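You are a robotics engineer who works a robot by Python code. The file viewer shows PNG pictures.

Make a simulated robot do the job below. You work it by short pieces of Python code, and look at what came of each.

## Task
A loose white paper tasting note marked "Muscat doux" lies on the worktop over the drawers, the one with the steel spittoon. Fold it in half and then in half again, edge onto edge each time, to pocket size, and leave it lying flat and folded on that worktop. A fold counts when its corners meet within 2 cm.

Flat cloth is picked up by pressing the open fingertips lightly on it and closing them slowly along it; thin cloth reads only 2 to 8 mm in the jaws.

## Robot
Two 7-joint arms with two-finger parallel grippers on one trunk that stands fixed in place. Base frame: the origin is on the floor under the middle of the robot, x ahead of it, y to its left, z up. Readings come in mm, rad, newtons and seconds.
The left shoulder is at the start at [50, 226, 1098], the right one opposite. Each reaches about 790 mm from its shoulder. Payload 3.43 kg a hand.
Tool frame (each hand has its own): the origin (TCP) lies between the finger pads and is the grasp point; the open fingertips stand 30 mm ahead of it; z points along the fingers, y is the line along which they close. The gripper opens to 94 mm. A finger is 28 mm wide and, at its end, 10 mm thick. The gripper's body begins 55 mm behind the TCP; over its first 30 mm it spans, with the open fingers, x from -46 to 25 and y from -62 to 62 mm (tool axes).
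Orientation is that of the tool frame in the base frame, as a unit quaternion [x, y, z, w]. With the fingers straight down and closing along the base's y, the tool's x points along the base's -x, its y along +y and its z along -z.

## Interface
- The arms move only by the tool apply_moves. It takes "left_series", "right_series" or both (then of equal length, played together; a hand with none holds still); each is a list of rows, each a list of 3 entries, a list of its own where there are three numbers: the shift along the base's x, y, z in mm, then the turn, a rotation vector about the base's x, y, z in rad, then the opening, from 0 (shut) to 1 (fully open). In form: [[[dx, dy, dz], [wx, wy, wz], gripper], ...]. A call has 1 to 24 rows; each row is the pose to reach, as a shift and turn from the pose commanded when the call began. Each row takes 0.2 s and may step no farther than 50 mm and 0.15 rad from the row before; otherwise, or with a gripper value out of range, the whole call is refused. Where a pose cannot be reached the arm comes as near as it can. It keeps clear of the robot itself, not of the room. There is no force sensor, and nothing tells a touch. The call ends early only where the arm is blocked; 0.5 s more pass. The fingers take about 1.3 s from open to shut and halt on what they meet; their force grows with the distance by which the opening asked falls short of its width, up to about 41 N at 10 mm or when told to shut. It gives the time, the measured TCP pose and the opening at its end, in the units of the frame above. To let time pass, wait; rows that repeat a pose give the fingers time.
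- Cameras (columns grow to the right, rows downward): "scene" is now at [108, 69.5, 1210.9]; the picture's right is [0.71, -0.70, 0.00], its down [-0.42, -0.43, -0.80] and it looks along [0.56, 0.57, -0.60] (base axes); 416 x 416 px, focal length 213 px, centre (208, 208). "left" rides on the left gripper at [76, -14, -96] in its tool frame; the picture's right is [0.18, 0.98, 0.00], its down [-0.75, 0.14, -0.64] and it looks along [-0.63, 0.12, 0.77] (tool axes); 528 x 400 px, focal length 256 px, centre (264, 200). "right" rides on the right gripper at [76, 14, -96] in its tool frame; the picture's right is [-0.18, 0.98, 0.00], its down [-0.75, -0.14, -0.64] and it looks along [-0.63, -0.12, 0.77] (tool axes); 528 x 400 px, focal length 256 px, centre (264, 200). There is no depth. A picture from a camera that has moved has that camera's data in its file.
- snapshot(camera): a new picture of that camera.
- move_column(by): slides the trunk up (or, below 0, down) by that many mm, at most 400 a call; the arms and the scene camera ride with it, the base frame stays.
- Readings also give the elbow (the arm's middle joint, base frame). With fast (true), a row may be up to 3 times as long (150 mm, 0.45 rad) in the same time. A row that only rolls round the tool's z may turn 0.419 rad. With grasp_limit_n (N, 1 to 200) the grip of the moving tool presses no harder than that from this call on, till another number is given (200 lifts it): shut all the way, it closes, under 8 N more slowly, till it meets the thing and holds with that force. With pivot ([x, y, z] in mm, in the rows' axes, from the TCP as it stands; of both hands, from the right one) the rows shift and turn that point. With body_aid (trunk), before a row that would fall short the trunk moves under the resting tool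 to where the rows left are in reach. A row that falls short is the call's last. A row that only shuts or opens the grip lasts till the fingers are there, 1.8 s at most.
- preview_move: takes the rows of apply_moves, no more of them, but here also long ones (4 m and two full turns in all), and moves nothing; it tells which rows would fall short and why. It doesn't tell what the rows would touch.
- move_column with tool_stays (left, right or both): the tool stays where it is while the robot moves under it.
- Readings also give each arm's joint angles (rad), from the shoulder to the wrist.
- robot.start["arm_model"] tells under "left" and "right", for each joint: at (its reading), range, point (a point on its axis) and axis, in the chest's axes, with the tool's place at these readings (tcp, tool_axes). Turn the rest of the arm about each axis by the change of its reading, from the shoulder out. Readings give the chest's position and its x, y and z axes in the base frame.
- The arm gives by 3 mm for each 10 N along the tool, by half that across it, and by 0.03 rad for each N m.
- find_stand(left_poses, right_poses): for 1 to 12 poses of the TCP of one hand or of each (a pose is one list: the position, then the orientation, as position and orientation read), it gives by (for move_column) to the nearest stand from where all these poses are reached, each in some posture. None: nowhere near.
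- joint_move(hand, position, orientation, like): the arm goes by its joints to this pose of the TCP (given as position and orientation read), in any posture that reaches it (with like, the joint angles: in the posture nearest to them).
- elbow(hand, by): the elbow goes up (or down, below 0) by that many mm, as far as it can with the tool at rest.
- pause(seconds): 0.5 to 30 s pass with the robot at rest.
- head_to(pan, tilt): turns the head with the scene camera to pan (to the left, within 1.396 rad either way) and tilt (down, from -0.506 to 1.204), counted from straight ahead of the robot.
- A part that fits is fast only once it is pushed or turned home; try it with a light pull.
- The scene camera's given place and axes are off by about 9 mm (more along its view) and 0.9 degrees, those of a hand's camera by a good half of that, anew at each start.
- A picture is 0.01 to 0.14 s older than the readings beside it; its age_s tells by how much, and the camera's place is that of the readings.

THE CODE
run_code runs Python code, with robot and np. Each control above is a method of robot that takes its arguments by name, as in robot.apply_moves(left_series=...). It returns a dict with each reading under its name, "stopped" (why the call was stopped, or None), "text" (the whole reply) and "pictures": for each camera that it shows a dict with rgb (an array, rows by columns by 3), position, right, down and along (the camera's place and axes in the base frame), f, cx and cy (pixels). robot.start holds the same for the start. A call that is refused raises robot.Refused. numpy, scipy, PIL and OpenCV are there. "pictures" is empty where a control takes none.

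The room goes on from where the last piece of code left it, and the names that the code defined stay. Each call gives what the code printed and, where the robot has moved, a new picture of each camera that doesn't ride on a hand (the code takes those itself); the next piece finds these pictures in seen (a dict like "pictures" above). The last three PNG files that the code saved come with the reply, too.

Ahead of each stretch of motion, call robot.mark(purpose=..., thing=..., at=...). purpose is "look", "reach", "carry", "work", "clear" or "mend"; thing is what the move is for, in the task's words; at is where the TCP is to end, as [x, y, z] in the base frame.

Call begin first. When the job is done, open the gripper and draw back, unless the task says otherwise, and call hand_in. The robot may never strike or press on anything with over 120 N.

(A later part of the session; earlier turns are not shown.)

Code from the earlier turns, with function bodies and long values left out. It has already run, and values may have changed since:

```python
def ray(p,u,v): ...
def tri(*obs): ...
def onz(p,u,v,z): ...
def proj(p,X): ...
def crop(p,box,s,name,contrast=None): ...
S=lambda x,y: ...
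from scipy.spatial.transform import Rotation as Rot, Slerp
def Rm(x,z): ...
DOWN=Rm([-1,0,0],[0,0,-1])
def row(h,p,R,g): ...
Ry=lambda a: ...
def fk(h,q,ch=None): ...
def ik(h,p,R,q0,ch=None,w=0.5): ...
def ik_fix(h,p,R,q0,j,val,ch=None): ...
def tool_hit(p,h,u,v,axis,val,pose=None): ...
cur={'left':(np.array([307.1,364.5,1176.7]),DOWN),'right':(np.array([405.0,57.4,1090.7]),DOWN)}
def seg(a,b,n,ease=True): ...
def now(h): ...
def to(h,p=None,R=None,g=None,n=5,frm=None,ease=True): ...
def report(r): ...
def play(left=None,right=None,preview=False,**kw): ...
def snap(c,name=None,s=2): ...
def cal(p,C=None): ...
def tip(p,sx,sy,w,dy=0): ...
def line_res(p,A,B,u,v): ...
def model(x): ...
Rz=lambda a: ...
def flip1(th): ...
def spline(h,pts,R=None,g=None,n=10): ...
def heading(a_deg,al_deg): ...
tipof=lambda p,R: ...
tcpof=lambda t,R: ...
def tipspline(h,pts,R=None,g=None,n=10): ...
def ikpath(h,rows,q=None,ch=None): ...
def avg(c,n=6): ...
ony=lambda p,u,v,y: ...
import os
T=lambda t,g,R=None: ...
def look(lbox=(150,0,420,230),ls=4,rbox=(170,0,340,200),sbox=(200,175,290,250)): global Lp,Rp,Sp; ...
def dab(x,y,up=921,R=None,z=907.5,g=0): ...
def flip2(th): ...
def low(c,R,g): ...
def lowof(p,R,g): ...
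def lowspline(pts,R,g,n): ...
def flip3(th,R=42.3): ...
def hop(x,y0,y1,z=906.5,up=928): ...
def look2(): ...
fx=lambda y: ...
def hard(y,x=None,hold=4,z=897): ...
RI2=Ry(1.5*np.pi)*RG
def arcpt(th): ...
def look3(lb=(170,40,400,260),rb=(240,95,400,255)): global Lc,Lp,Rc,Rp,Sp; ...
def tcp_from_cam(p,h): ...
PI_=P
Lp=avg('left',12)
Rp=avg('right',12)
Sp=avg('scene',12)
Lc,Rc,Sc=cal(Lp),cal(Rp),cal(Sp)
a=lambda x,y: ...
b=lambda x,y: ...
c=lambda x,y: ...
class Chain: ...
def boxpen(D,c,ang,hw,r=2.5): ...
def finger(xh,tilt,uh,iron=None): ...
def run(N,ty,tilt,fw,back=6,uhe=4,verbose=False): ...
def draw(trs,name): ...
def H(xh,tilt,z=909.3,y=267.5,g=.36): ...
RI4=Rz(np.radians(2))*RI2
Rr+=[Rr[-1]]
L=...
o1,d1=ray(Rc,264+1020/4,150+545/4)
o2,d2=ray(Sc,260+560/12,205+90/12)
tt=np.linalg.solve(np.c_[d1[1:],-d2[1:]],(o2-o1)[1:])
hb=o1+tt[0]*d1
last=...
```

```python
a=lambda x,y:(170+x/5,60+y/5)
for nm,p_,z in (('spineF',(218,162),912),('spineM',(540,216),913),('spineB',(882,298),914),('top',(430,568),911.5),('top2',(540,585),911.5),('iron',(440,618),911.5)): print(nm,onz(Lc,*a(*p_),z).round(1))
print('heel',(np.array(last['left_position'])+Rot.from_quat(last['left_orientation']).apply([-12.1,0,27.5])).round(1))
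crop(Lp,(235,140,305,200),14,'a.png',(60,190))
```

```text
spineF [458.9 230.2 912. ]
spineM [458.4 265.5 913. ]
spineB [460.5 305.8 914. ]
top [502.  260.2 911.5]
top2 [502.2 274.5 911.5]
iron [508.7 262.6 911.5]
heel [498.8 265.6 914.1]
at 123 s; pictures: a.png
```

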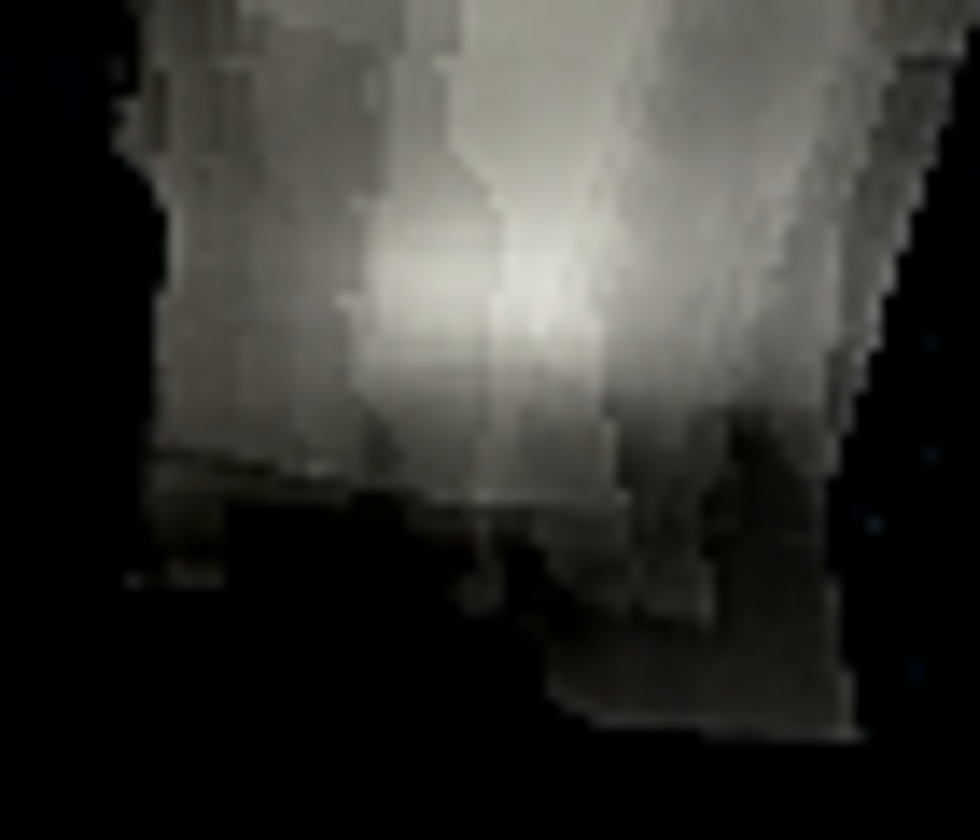

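```python
L=[H(498-d,t_,909.4) for d,t_ in((0.8,12.7),(2,13.5),(3.7,14.3),(5.7,15),(7.9,15.5),(10,16),(11.7,16),(12.5,16),(12.5,16))]
robot.mark(purpose='work',thing='tasting note (roll the second crease so it stays shut)',at=[float(v) for v in L[-1][0]])
last=play(left=L)
look3(lb=(170,60,400,260),rb=(60,110,260,300))
crop(Sp,(230,170,300,230),15,'c.png',(30,250))
print('heel',(np.array(last['left_position'])+Rot.from_quat(last['left_orientation']).apply([-12.1,0,27.5])).round(1))
```

```text
left [485.9 266.6 943.8] err [ 4.45 -0.9   2.13] rot [  4. -12.  -1.] grip 33.4 q [-1.03, 2.553, 0.744, 1.374, 2.264, -1.456, 0.463]
right [520.7 272.8 926.9] err [-1.3  1.8  4.1] rot [ 3. -1.  8.] grip 0.2 q [1.117, -0.391, -1.033, 0.368, 2.47, -0.913, 1.367]
t 125.3 stopped None chest [-0.8, -0.8, 1096.6]
heel [490.3 266.7 914.1]
at 125 s; pictures: scene, a.png, b.png, c.png
```

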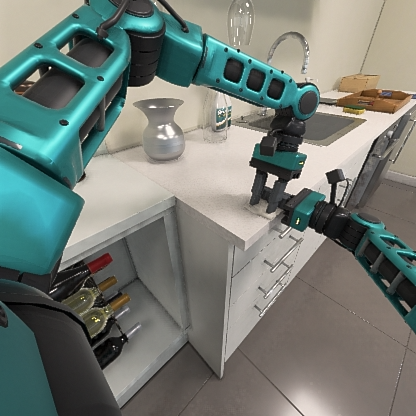

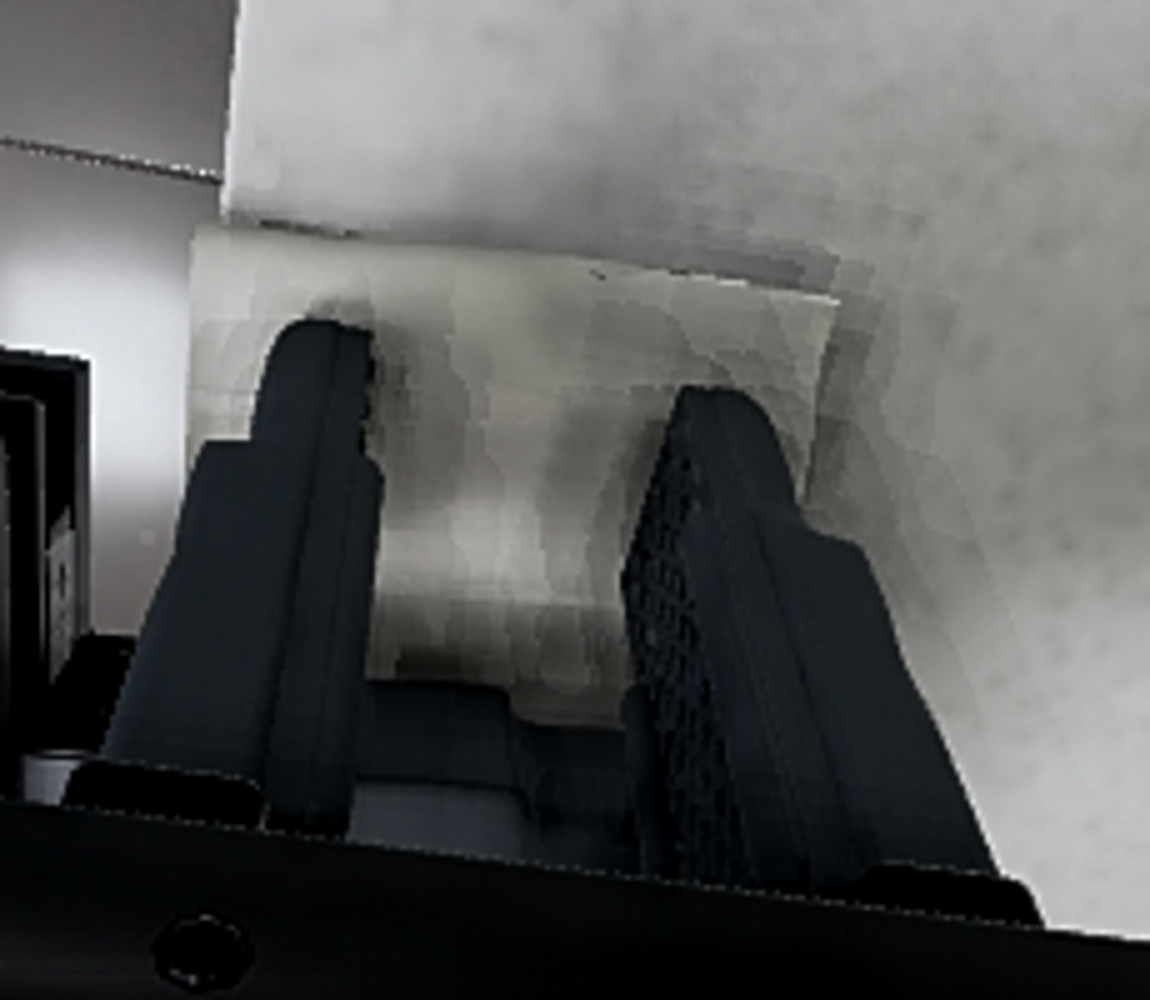

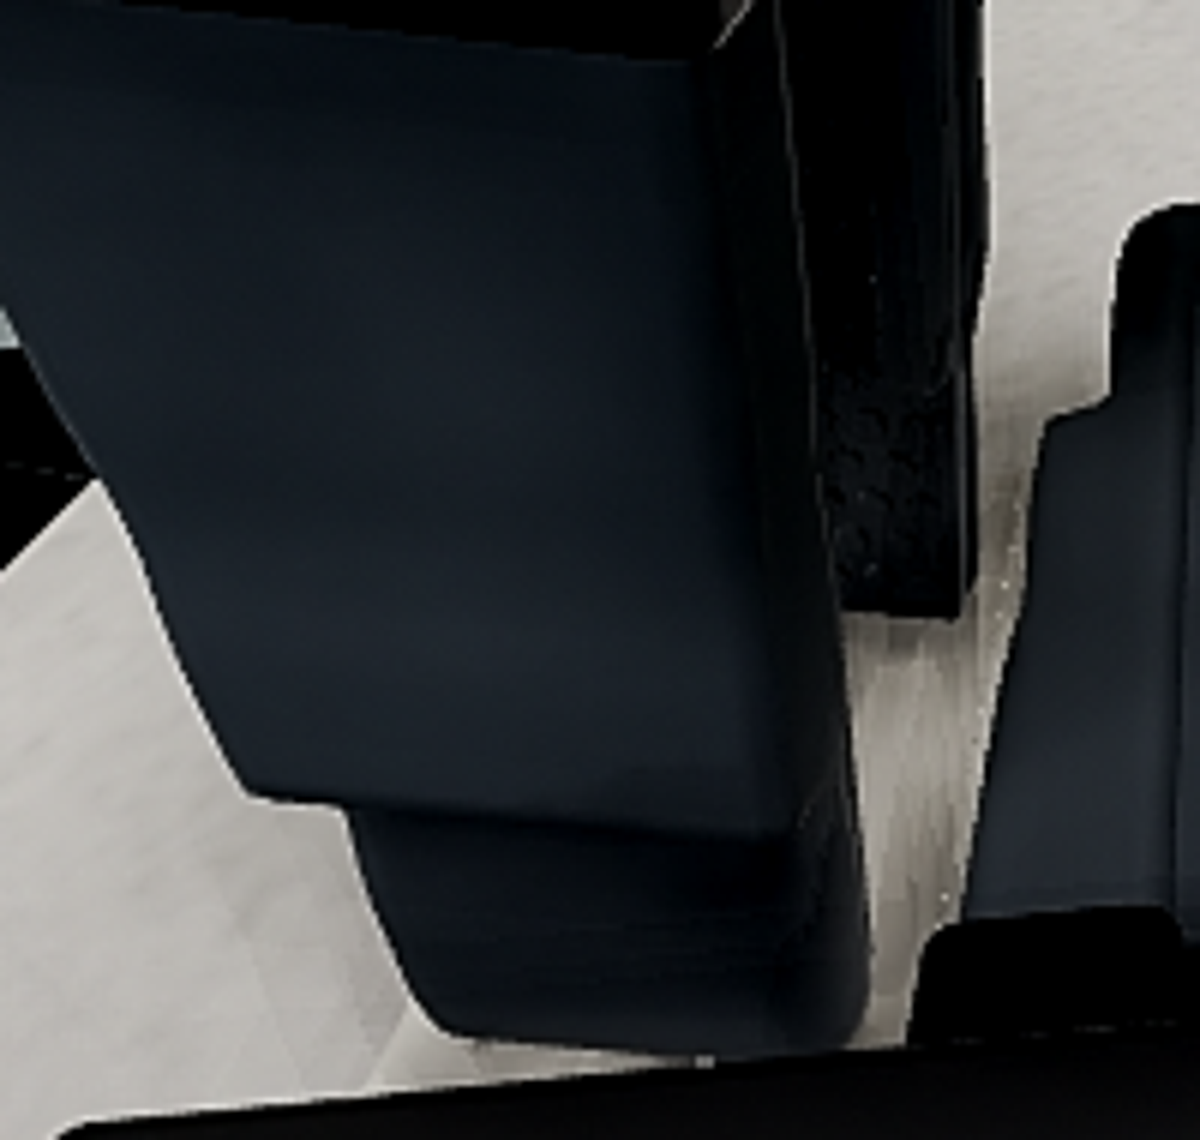

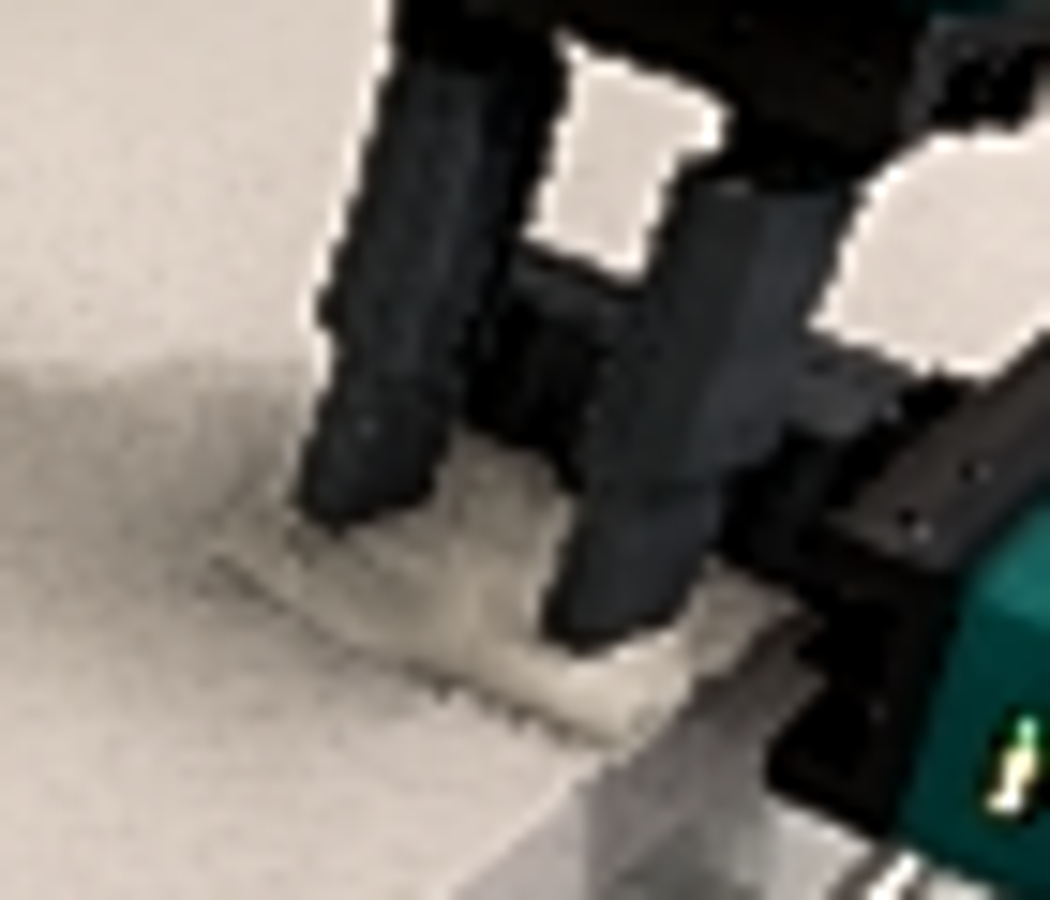

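```python
Lp=avg('left',16);Sp=avg('scene',16);Lc,Sc=cal(Lp),cal(Sp)
for f in('left.png','scene.png'): os.remove(f)
a=lambda x,y:(170+x/5,60+y/5)
for nm,p_,z in (('spineF',(195,226),913),('spine',(400,238),913),('spineM',(560,258),913),('spineB',(838,300),913),('top',(430,592),911.5),('top2',(580,604),911.5),('iron',(440,682),911.5),('far edge',(805,500),912)): print(nm,onz(Lc,*a(*p_),z).round(1))
print(Lp['position'])
crop(Lp,(195,90,350,215),7,'a.png',(70,200));crop(Sp,(238,192,290,226),20,'c.png',(90,240))
```

```text
spineF [456.5 227.7 913. ]
spine [454.  250.2 913. ]
spineM [453.1 268.3 913. ]
spineB [452.3 301.3 913. ]
top [495.5 260.3 911.5]
top2 [494.2 279.6 911.5]
iron [507.7 263.6 911.5]
far edge [476.3 304.6 912. ]
[ 436.8  252.  1056. ]
at 125 s; pictures: a.png, c.png
```

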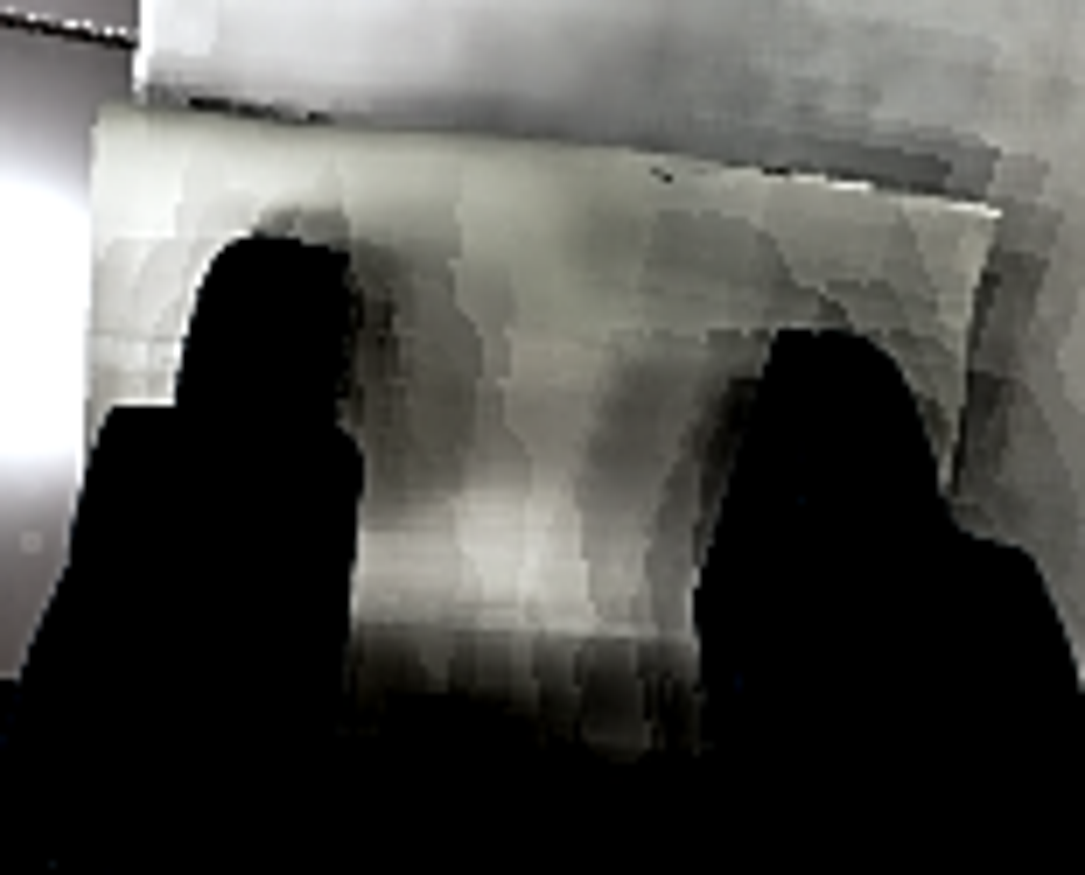

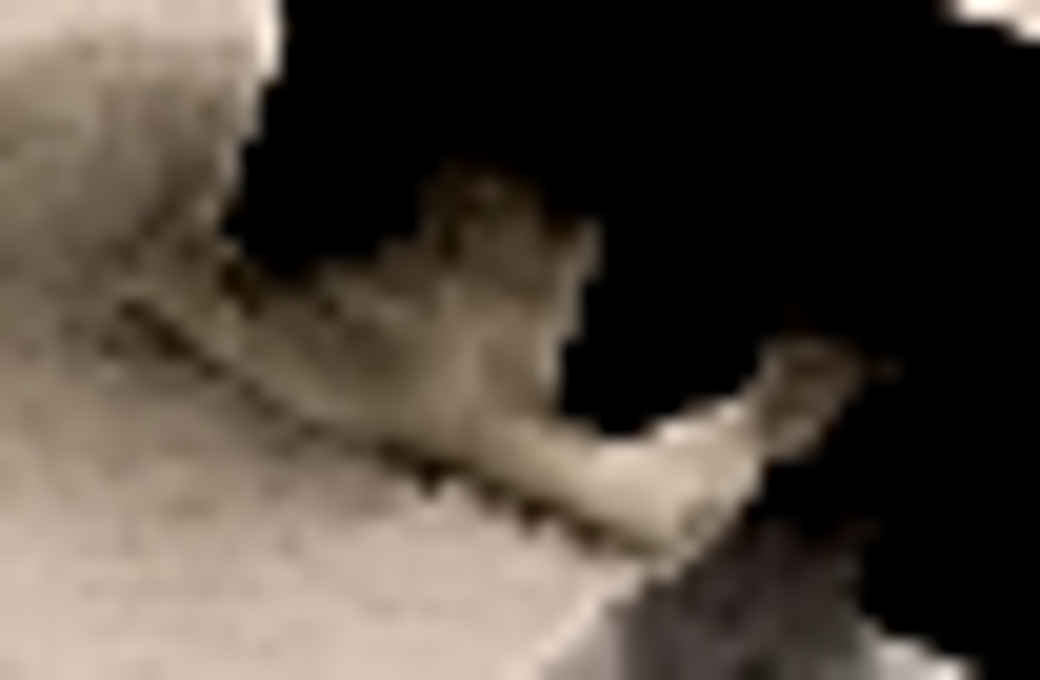

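```python
def toolpose(p,h):
    s=1 if h=='left' else -1
    A=np.c_[p['right'],p['down'],p['along']]
    B=np.c_[[0.18*s,0.98,0.0],[-0.75,0.14*s,-0.64],[-0.63,0.12*s,0.77]]
    U,_,V=np.linalg.svd(A@np.linalg.inv(B));R_=Rot.from_matrix(U@V)
    return np.array(p['position'])-R_.apply([76,-14*s,-96]),R_
for h,p_ in(('left',Lp),('right',Rp)):
    q,R_=toolpose(p_,h);print(h,q.round(1),last[h+'_position'],cur[h][0].round(1),((R_*cur[h][1].inv()).as_rotvec()*1000).round(0))
q,R_=toolpose(Lp,'left');print('heel',q+R_.apply([-12.1,0,27.5]))
```

```text
left [485.  266.3 943.5] [485.9, 266.6, 943.8] [481.4 267.5 941.7] [  2. -14.   1.]
right [522.5 271.9 926.8] [520.7, 272.8, 926.9] [522.  271.  922.8] [0. 2. 3.]
heel [489.48 266.31 913.77]
at 125 s; pictures: none, as the robot has not moved
```

```python
def H(xh,tilt,z=909.3,y=267.5,g=.36,yaw=0):
    a_=np.radians(tilt);Z=Rz(np.radians(yaw));R_=Z*Ry(a_)*DOWN
    tip=np.array([xh,y,z])+Z.apply([-12.1*np.cos(a_)-2.5*np.sin(a_),0,2.5+12.1*np.sin(a_)-2.5*np.cos(a_)])
    return T(tip,g,R_)
RI5=Rz(np.radians(3))*Rot.from_rotvec([np.radians(-0.6),0,0])*RI2
L=[H(487,16,909.4),H(488.5,16,909.4),H(489,15.5,909.4,yaw=-1),H(489.3,15,909.4,yaw=-2.7),H(489.5,14.5,909.4,yaw=-4.4),H(489.5,14,909.4,yaw=-5.3),H(489.5,14,909.4,yaw=-5.3)]
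Rr=[PI_(522,925,RI4,271),PI_(522,929,RI4,271),PI_(521.5,931,RI4,271),PI_(520.5,931,RI5,271),PI_(519,931,RI5,271),PI_(518,931,RI5,271),PI_(518,931,RI5,271)]
robot.mark(purpose='mend',thing='tasting note (square it after it slipped under the bar)',at=[float(v) for v in L[-1][0]])
last=play(left=L,right=Rr)
look3(lb=(170,60,400,260),rb=(60,110,300,300))
crop(Sp,(230,170,300,230),15,'c.png',(30,250))
print('heel',(np.array(last['left_position'])+Rot.from_quat(last['left_orientation']).apply([-12.1,0,27.5])).round(1))
```

```text
left [485.4 267.2 943.5] err [ 0.97 -0.77  1.99] rot [ 3. -4.  3.] grip 33.4 q [-1.025, 2.55, 0.749, 1.395, 2.229, -1.443, 0.398]
right [518.2 272.2 931.1] err [0.2 1.2 0.1] rot [ 1. -2. -0.] grip 0.2 q [1.119, -0.365, -1.051, 0.431, 2.447, -0.897, 1.415]
t 126.8 stopped None chest [-0.6, -0.5, 1096.6]
heel [490.6 266.8 913.9]
at 127 s; pictures: scene, a.png, b.png, c.png
```

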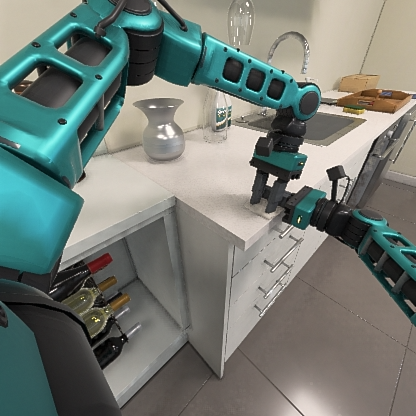

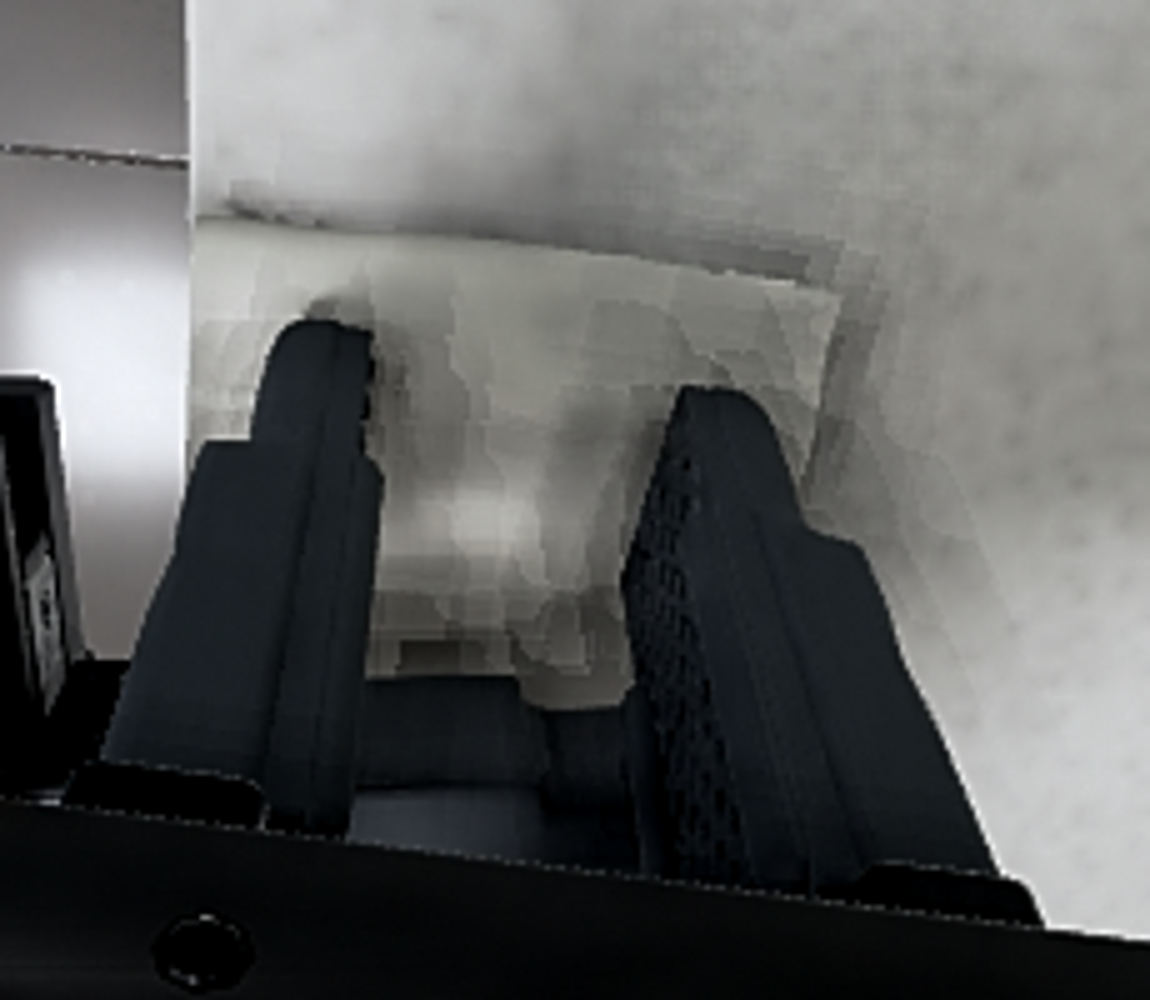

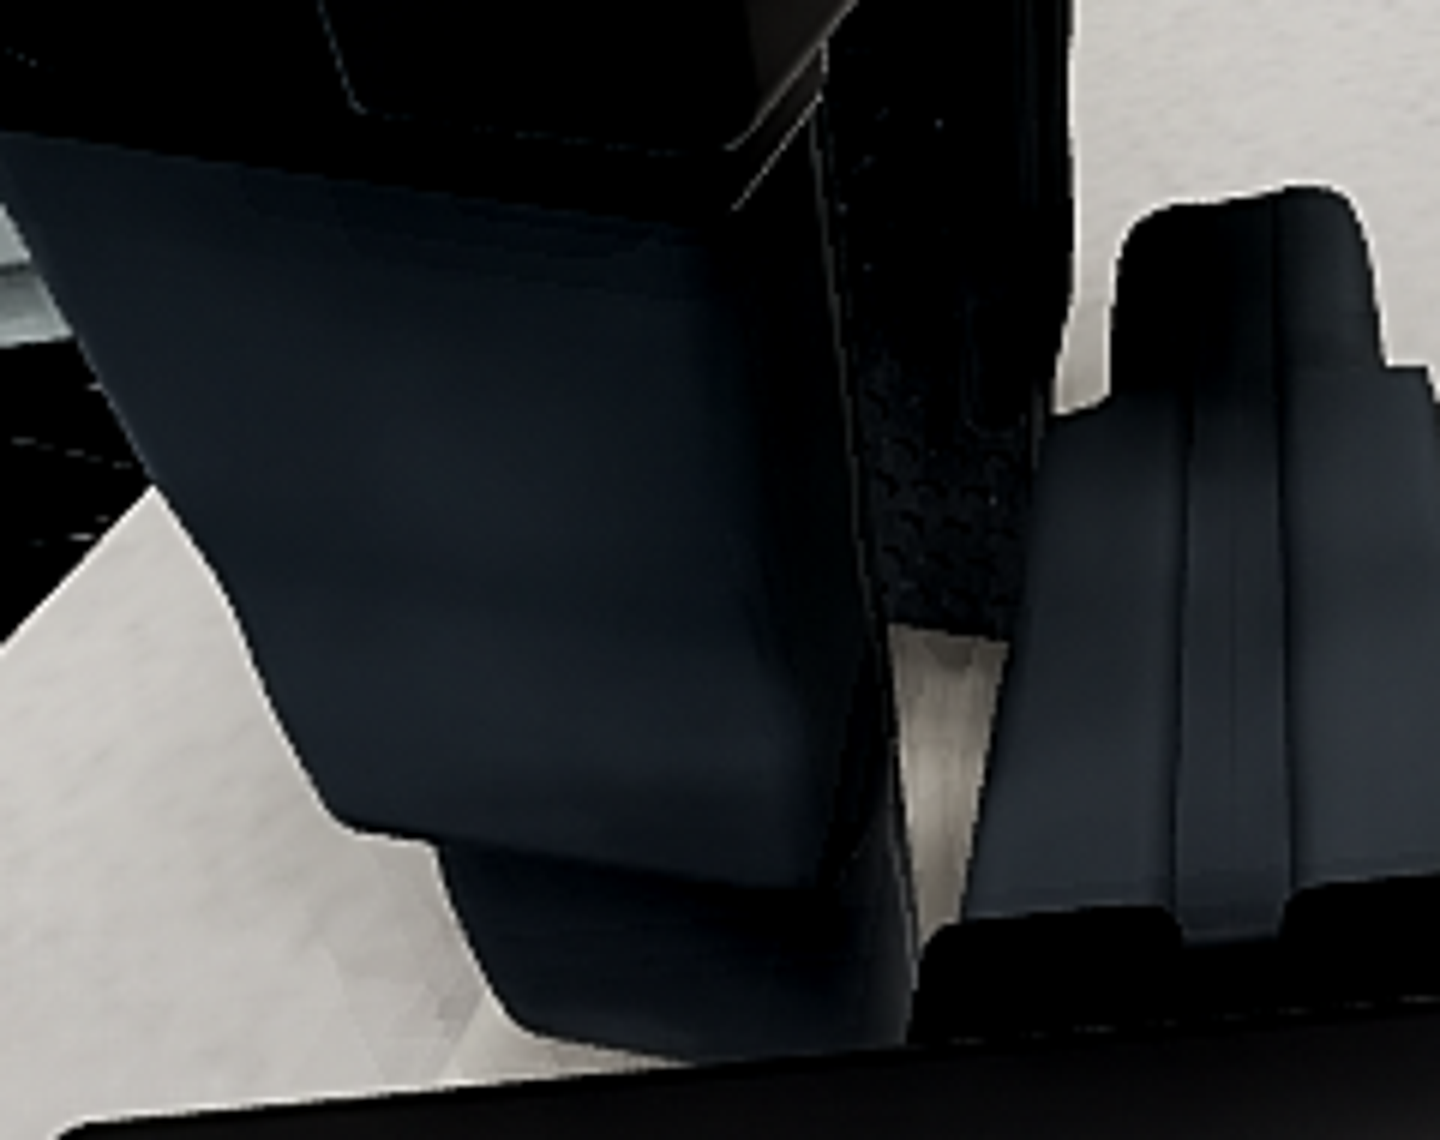

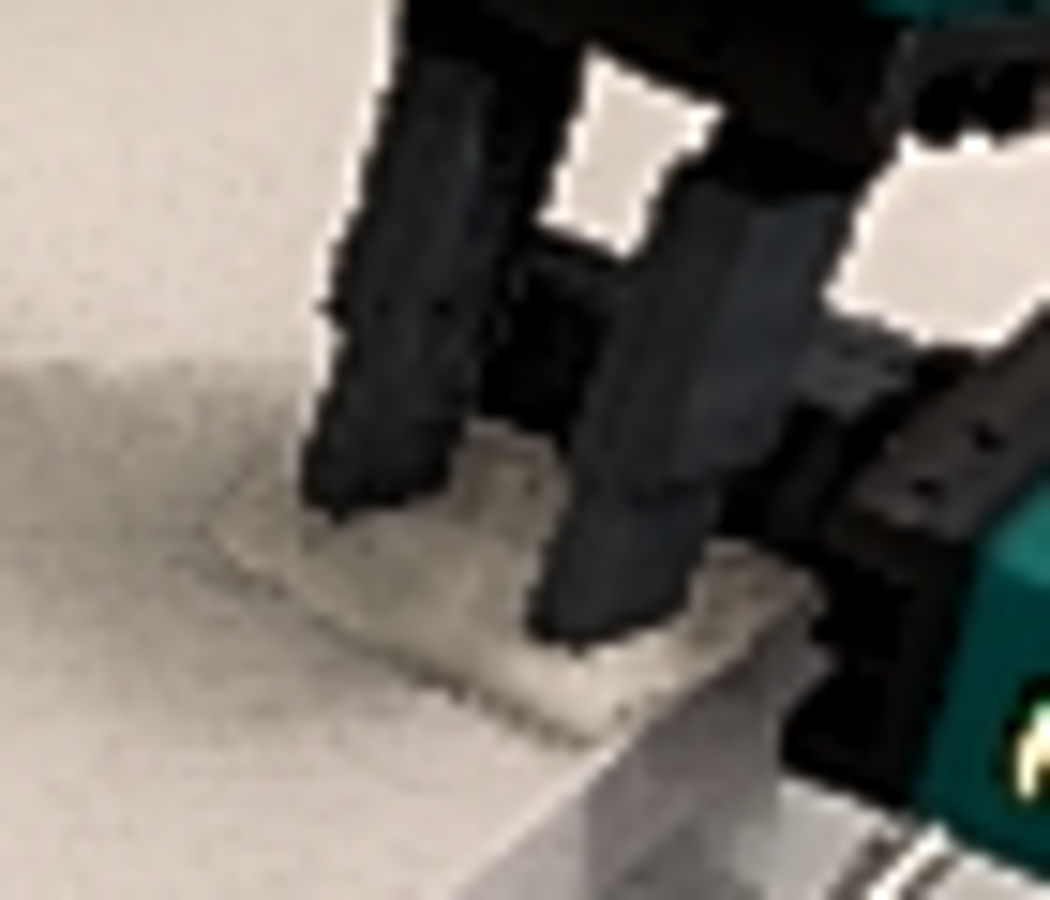

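```python
Lp=avg('left',16);Lc=cal(Lp);os.remove('left.png')
for nm,p_,z in (('spineF',(197,218),913),('spine',(400,235),913),('spineM',(600,252),913),('spineB',(840,296),913),('top',(430,590),911.5),('top2',(580,598),911.5),('iron',(440,678),917),('iron2',(580,710),917),('far edge',(805,490),912)): print(nm,onz(Lc,*a(*p_),z).round(1))
crop(Lp,(235,155,305,215),15,'a.png',(60,170))
```

```text
spineF [453. 232. 913.]
spine [453.  254.2 913. ]
spineM [453.1 276.7 913. ]
spineB [455.8 305.1 913. ]
top [495.5 260.5 911.5]
top2 [495.4 279.8 911.5]
iron [505.1 262.3 917. ]
iron2 [508.7 280.7 917. ]
far edge [479.2 306.1 912. ]
at 127 s; pictures: a.png
```

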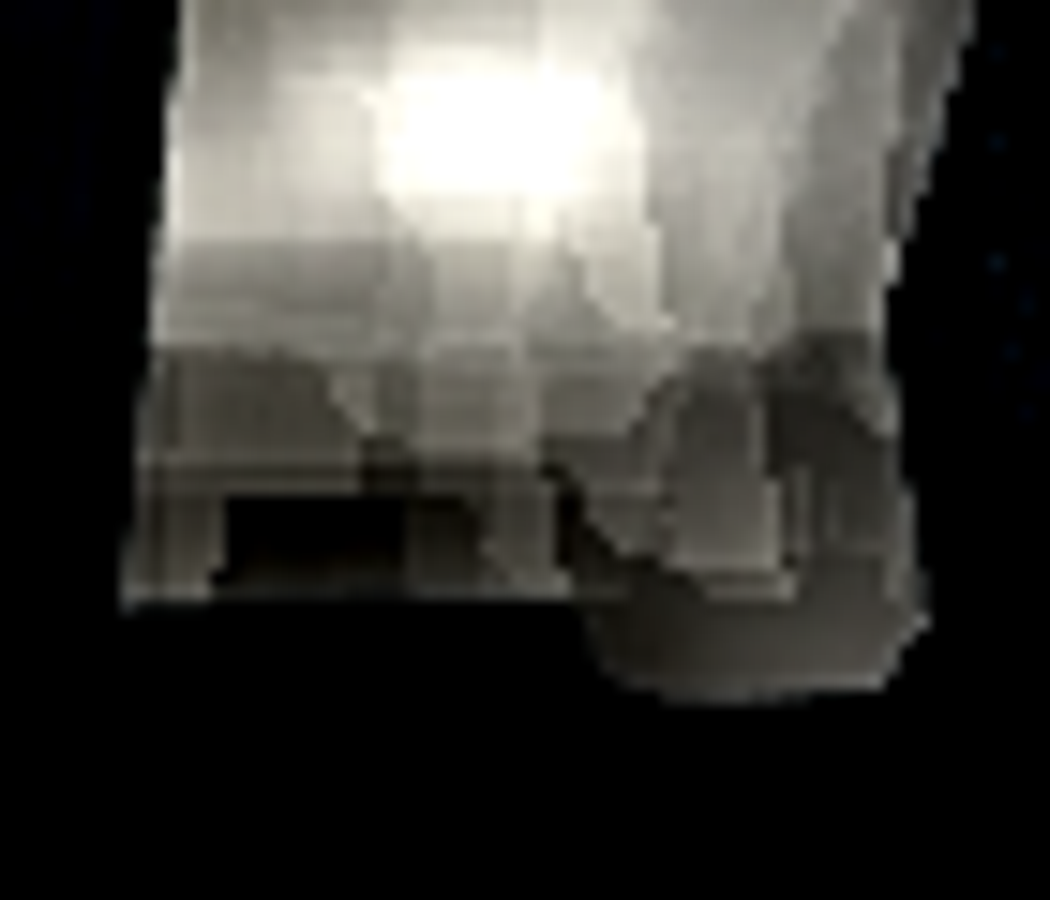

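```python
Rr=[PI_(516.3,929.5,RI5,271),PI_(515.5,926,RI5,271),PI_(515.5,923,RI5,271),PI_(515.5,921.5,RI5,271),PI_(515.5,921.5,RI5,271)]
L=[now('left')]*4+[H(490.3,14,908.8,yaw=-5.3)]+[H(x,t_,908.5,yaw=-5.3) for x,t_ in((491.8,14),(493.5,13.5),(495.3,12.3),(497,10),(498.6,7.5),(499.9,5),(500.6,3.5),(500.6,3.5))]
robot.mark(purpose='work',thing='tasting note (draw the top half edge onto edge)',at=[float(v) for v in L[-1][0]])
last=play(left=L,right=Rr)
look3(lb=(170,60,400,260),rb=(60,110,300,300))
crop(Sp,(230,170,300,230),15,'c.png',(30,250))
print('heel',(np.array(last['left_position'])+Rot.from_quat(last['left_orientation']).apply([-12.1,0,27.5])).round(1))
```

```text
left [488.9 267.8 942.2] err [-1.35 -0.66  3.01] rot [-1.  3.  0.] grip 33.4 q [-0.956, 2.473, 0.731, 1.545, 2.122, -1.262, 0.471]
right [515.4 272.  925.7] err [-0.1  1.   4.2] rot [ 5. -2. -0.] grip 0.2 q [1.105, -0.367, -1.044, 0.426, 2.445, -0.901, 1.398]
t 129.5 stopped None chest [-1.4, -0.8, 1096.6]
heel [499.2 266.8 914. ]
at 130 s; pictures: scene, a.png, b.png, c.png
```

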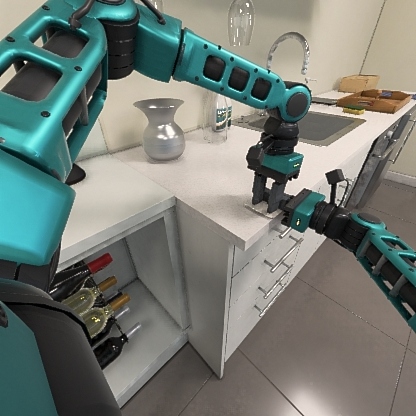

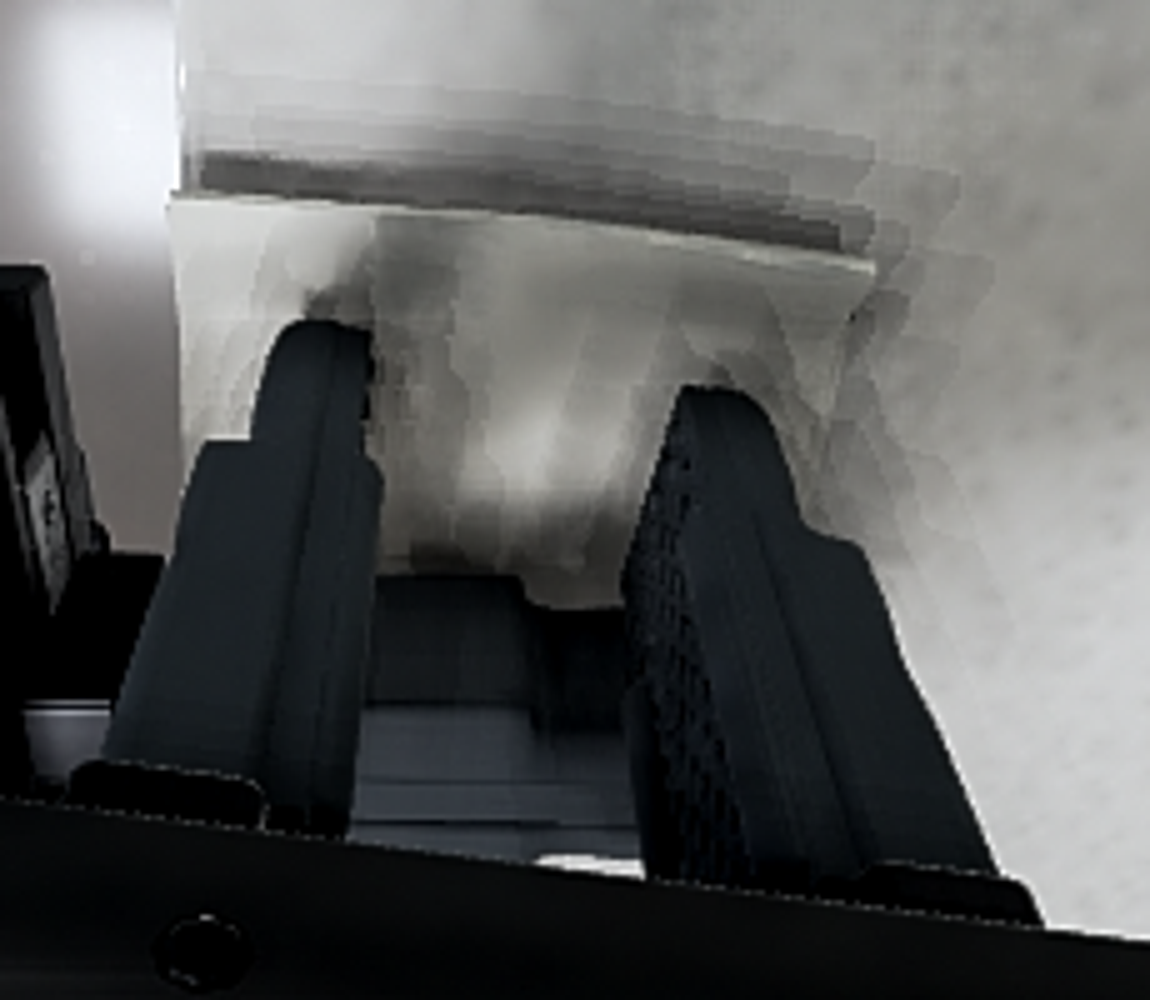

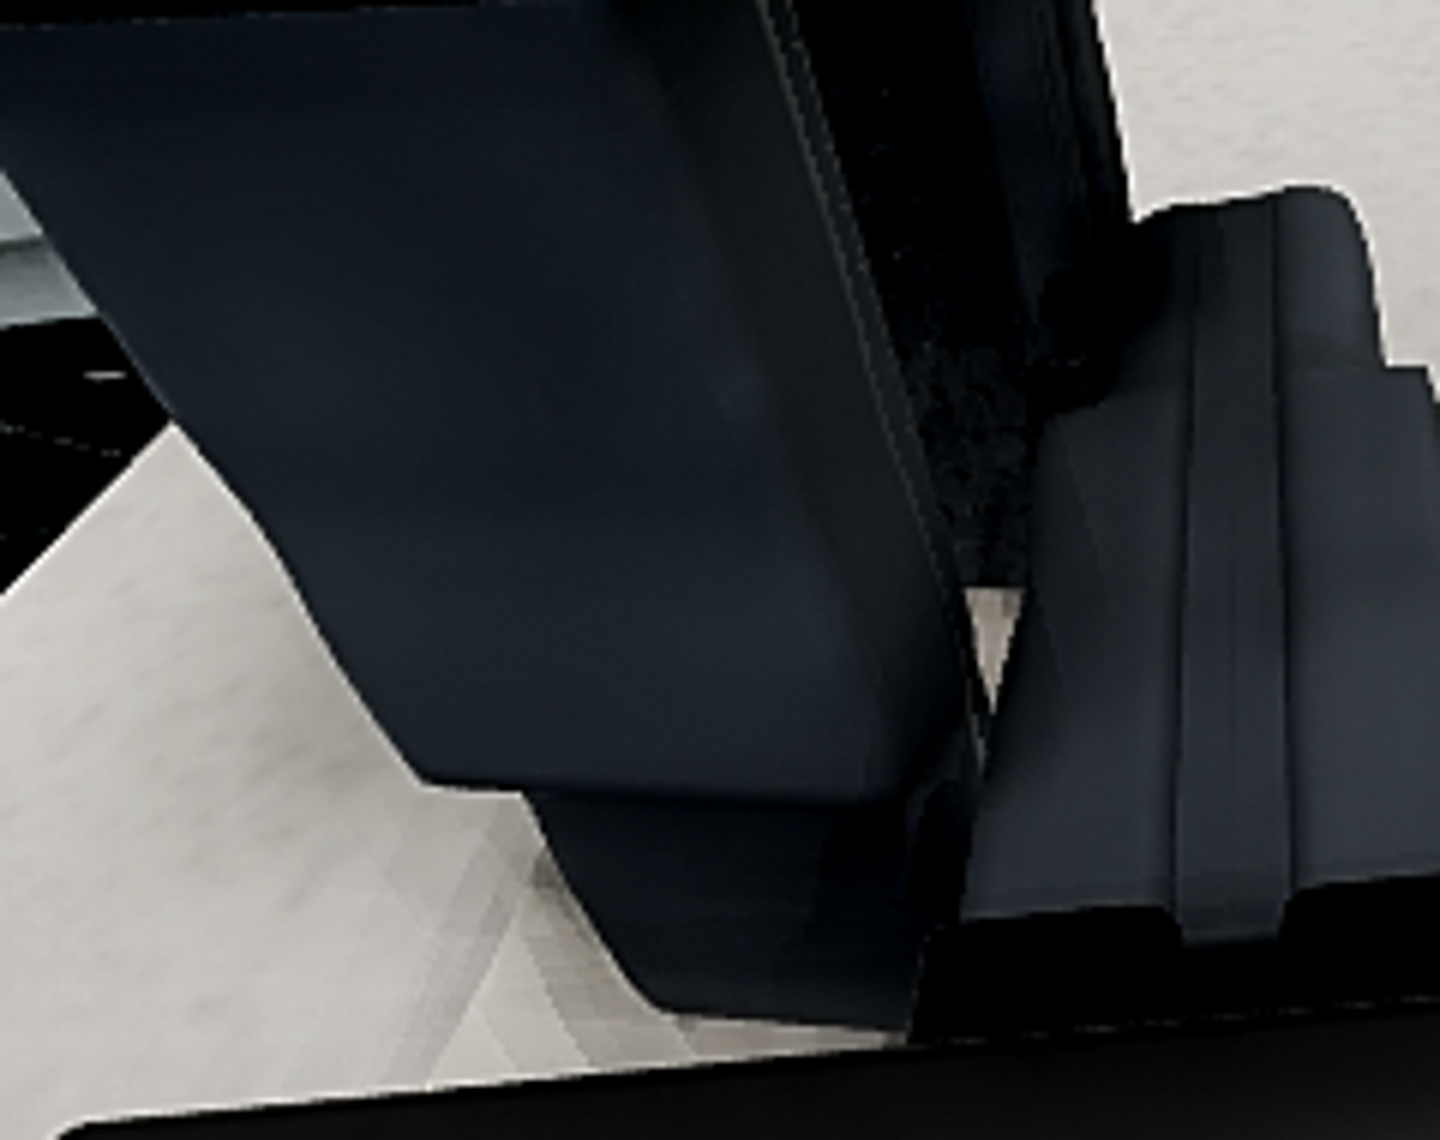

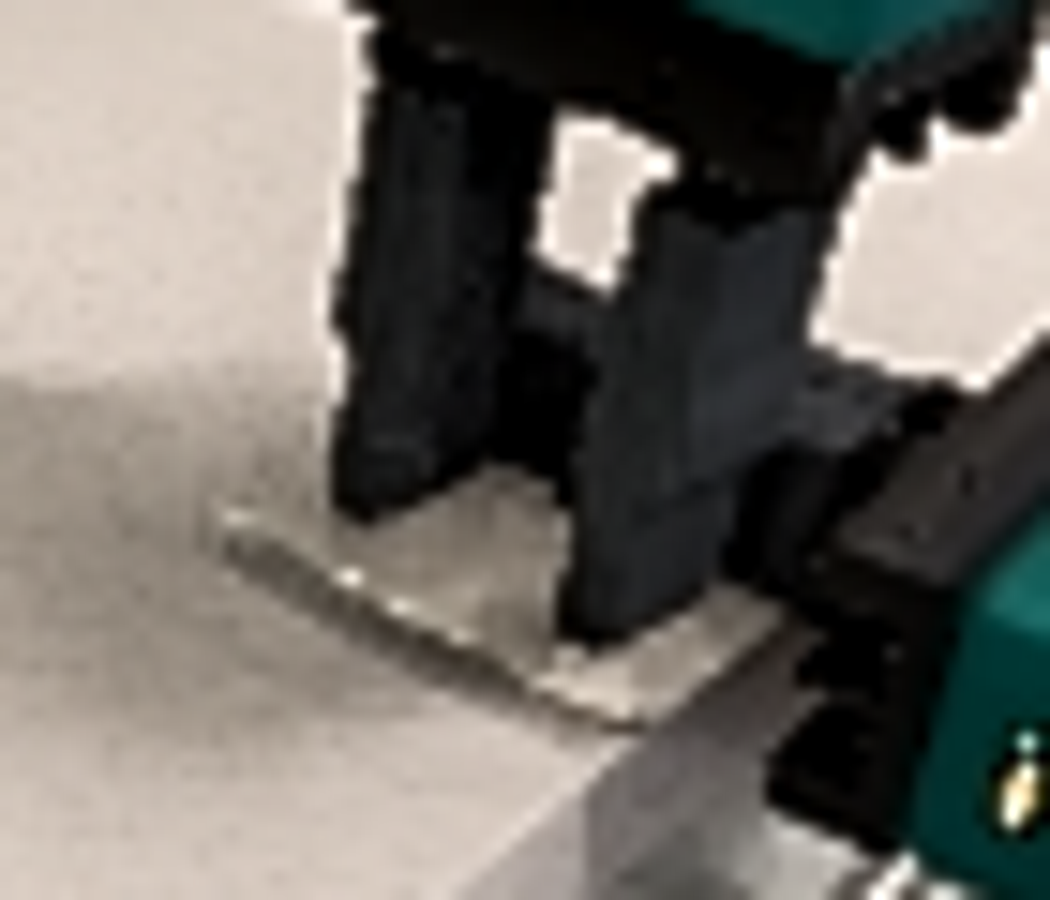

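```python
Lp=avg('left',20);Lc=cal(Lp);Sp=avg('scene',20);Sc=cal(Sp);Rc=cal(Rp)
for f in('left.png','scene.png'): os.remove(f)
c=lambda x,y:(230+x/15,170+y/15);b=lambda x,y:(60+x/6,110+y/6)
for nm,p_,z in (('spineF',(170,200),915),('spine',(400,208),915),('spineM',(600,224),915),('spineB',(875,266),915),('top',(420,556),911.5),('top2',(570,566),911.5),('iron',(440,577),912),('iron2',(580,610),912)): print(nm,onz(Lc,*a(*p_),z).round(1))
print(tri((Lc,*a(875,266)),(Sc,*c(222,512))),tri((Lc,*a(170,200)),(Sc,*c(640,718))))
crop(Lp,(235,140,305,195),15,'a.png',(50,170));crop(Lp,(195,85,355,150),7,'b.png',(90,220))
```

```text
spineF [457.9 230.2 915. ]
spine [456.8 253.5 915. ]
spineM [456.7 274.3 915. ]
spineB [458.6 304.  915. ]
top [499.5 258.4 911.5]
top2 [499.5 277.2 911.5]
iron [502.  261.1 912. ]
iron2 [505.6 279.3 912. ]
(array([458.17, 303.84, 916.12]), [0.2, 0.2]) (array([457.66, 230.21, 917.07]), [0.5, 0.5])
at 130 s; pictures: a.png, b.png
```

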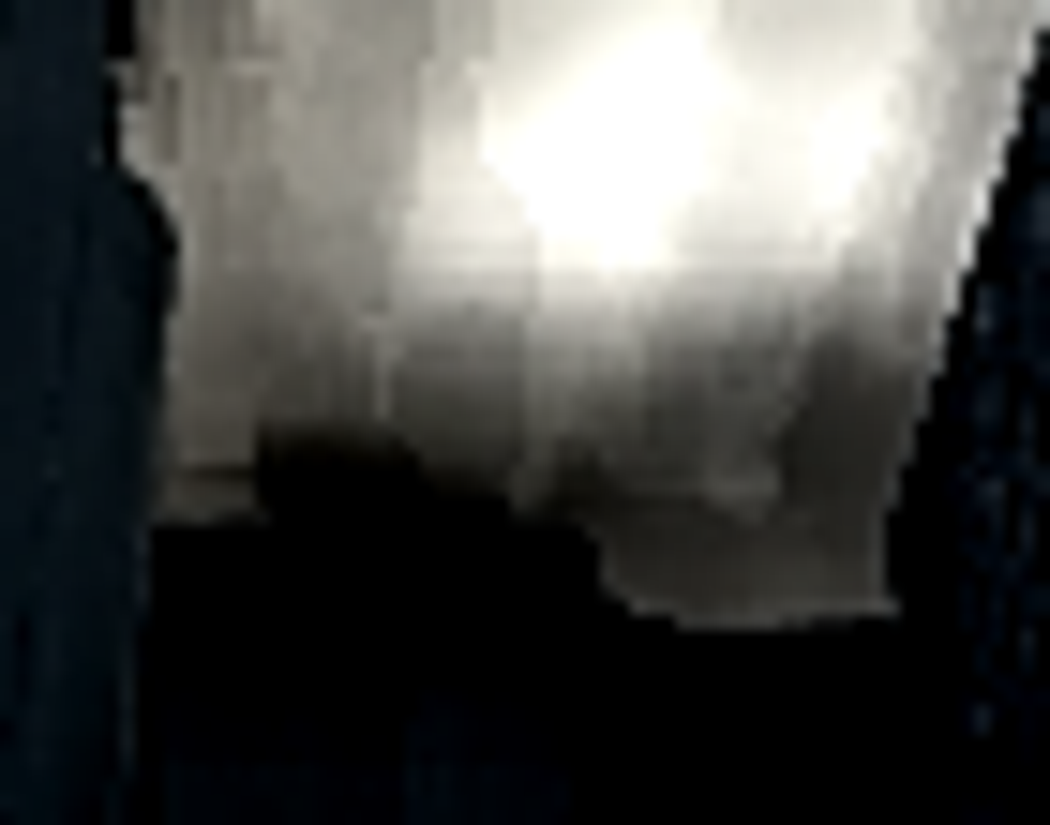

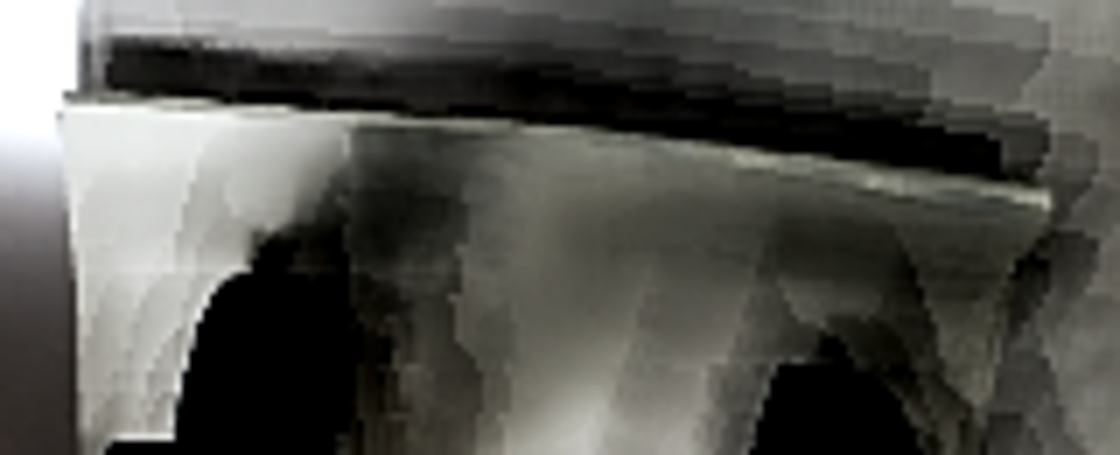

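```python
L=[H(x,t_,z,yaw=w) for x,t_,z,w in((499.8,3.5,910.5,-5.3),(499,3.5,914,-5.3),(498,3,920,-4.5),(496.5,2,929,-3),(495.5,1,938,-1.5),(495,0,944,0),(495,0,946,0))]
robot.mark(purpose='mend',thing='tasting note (lift the fingertips that slid, to set them anew)',at=[float(v) for v in L[-1][0]])
last=play(left=L)
look3(lb=(170,40,400,240),rb=(60,130,300,300))
Sp=avg('scene',20);Sc=cal(Sp);os.remove('scene.png')
crop(Sp,(235,185,290,228),19,'c.png',(60,245))
```

```text
left [483.7 267.6 974.4] err [ 0.8  0.1 -1.6] rot [ 2. -2. -4.] grip 33.6 q [-0.85, 2.442, 0.721, 1.618, 2.11, -1.26, 0.595]
right [515.5 272.1 925.7] err [0.  1.1 4.2] rot [ 3. -1.  1.] grip 0.2 q [1.103, -0.365, -1.044, 0.431, 2.443, -0.899, 1.401]
t 131.8 stopped None chest [-0.7, -0.7, 1096.6]
at 132 s; pictures: scene, a.png, b.png, c.png
```

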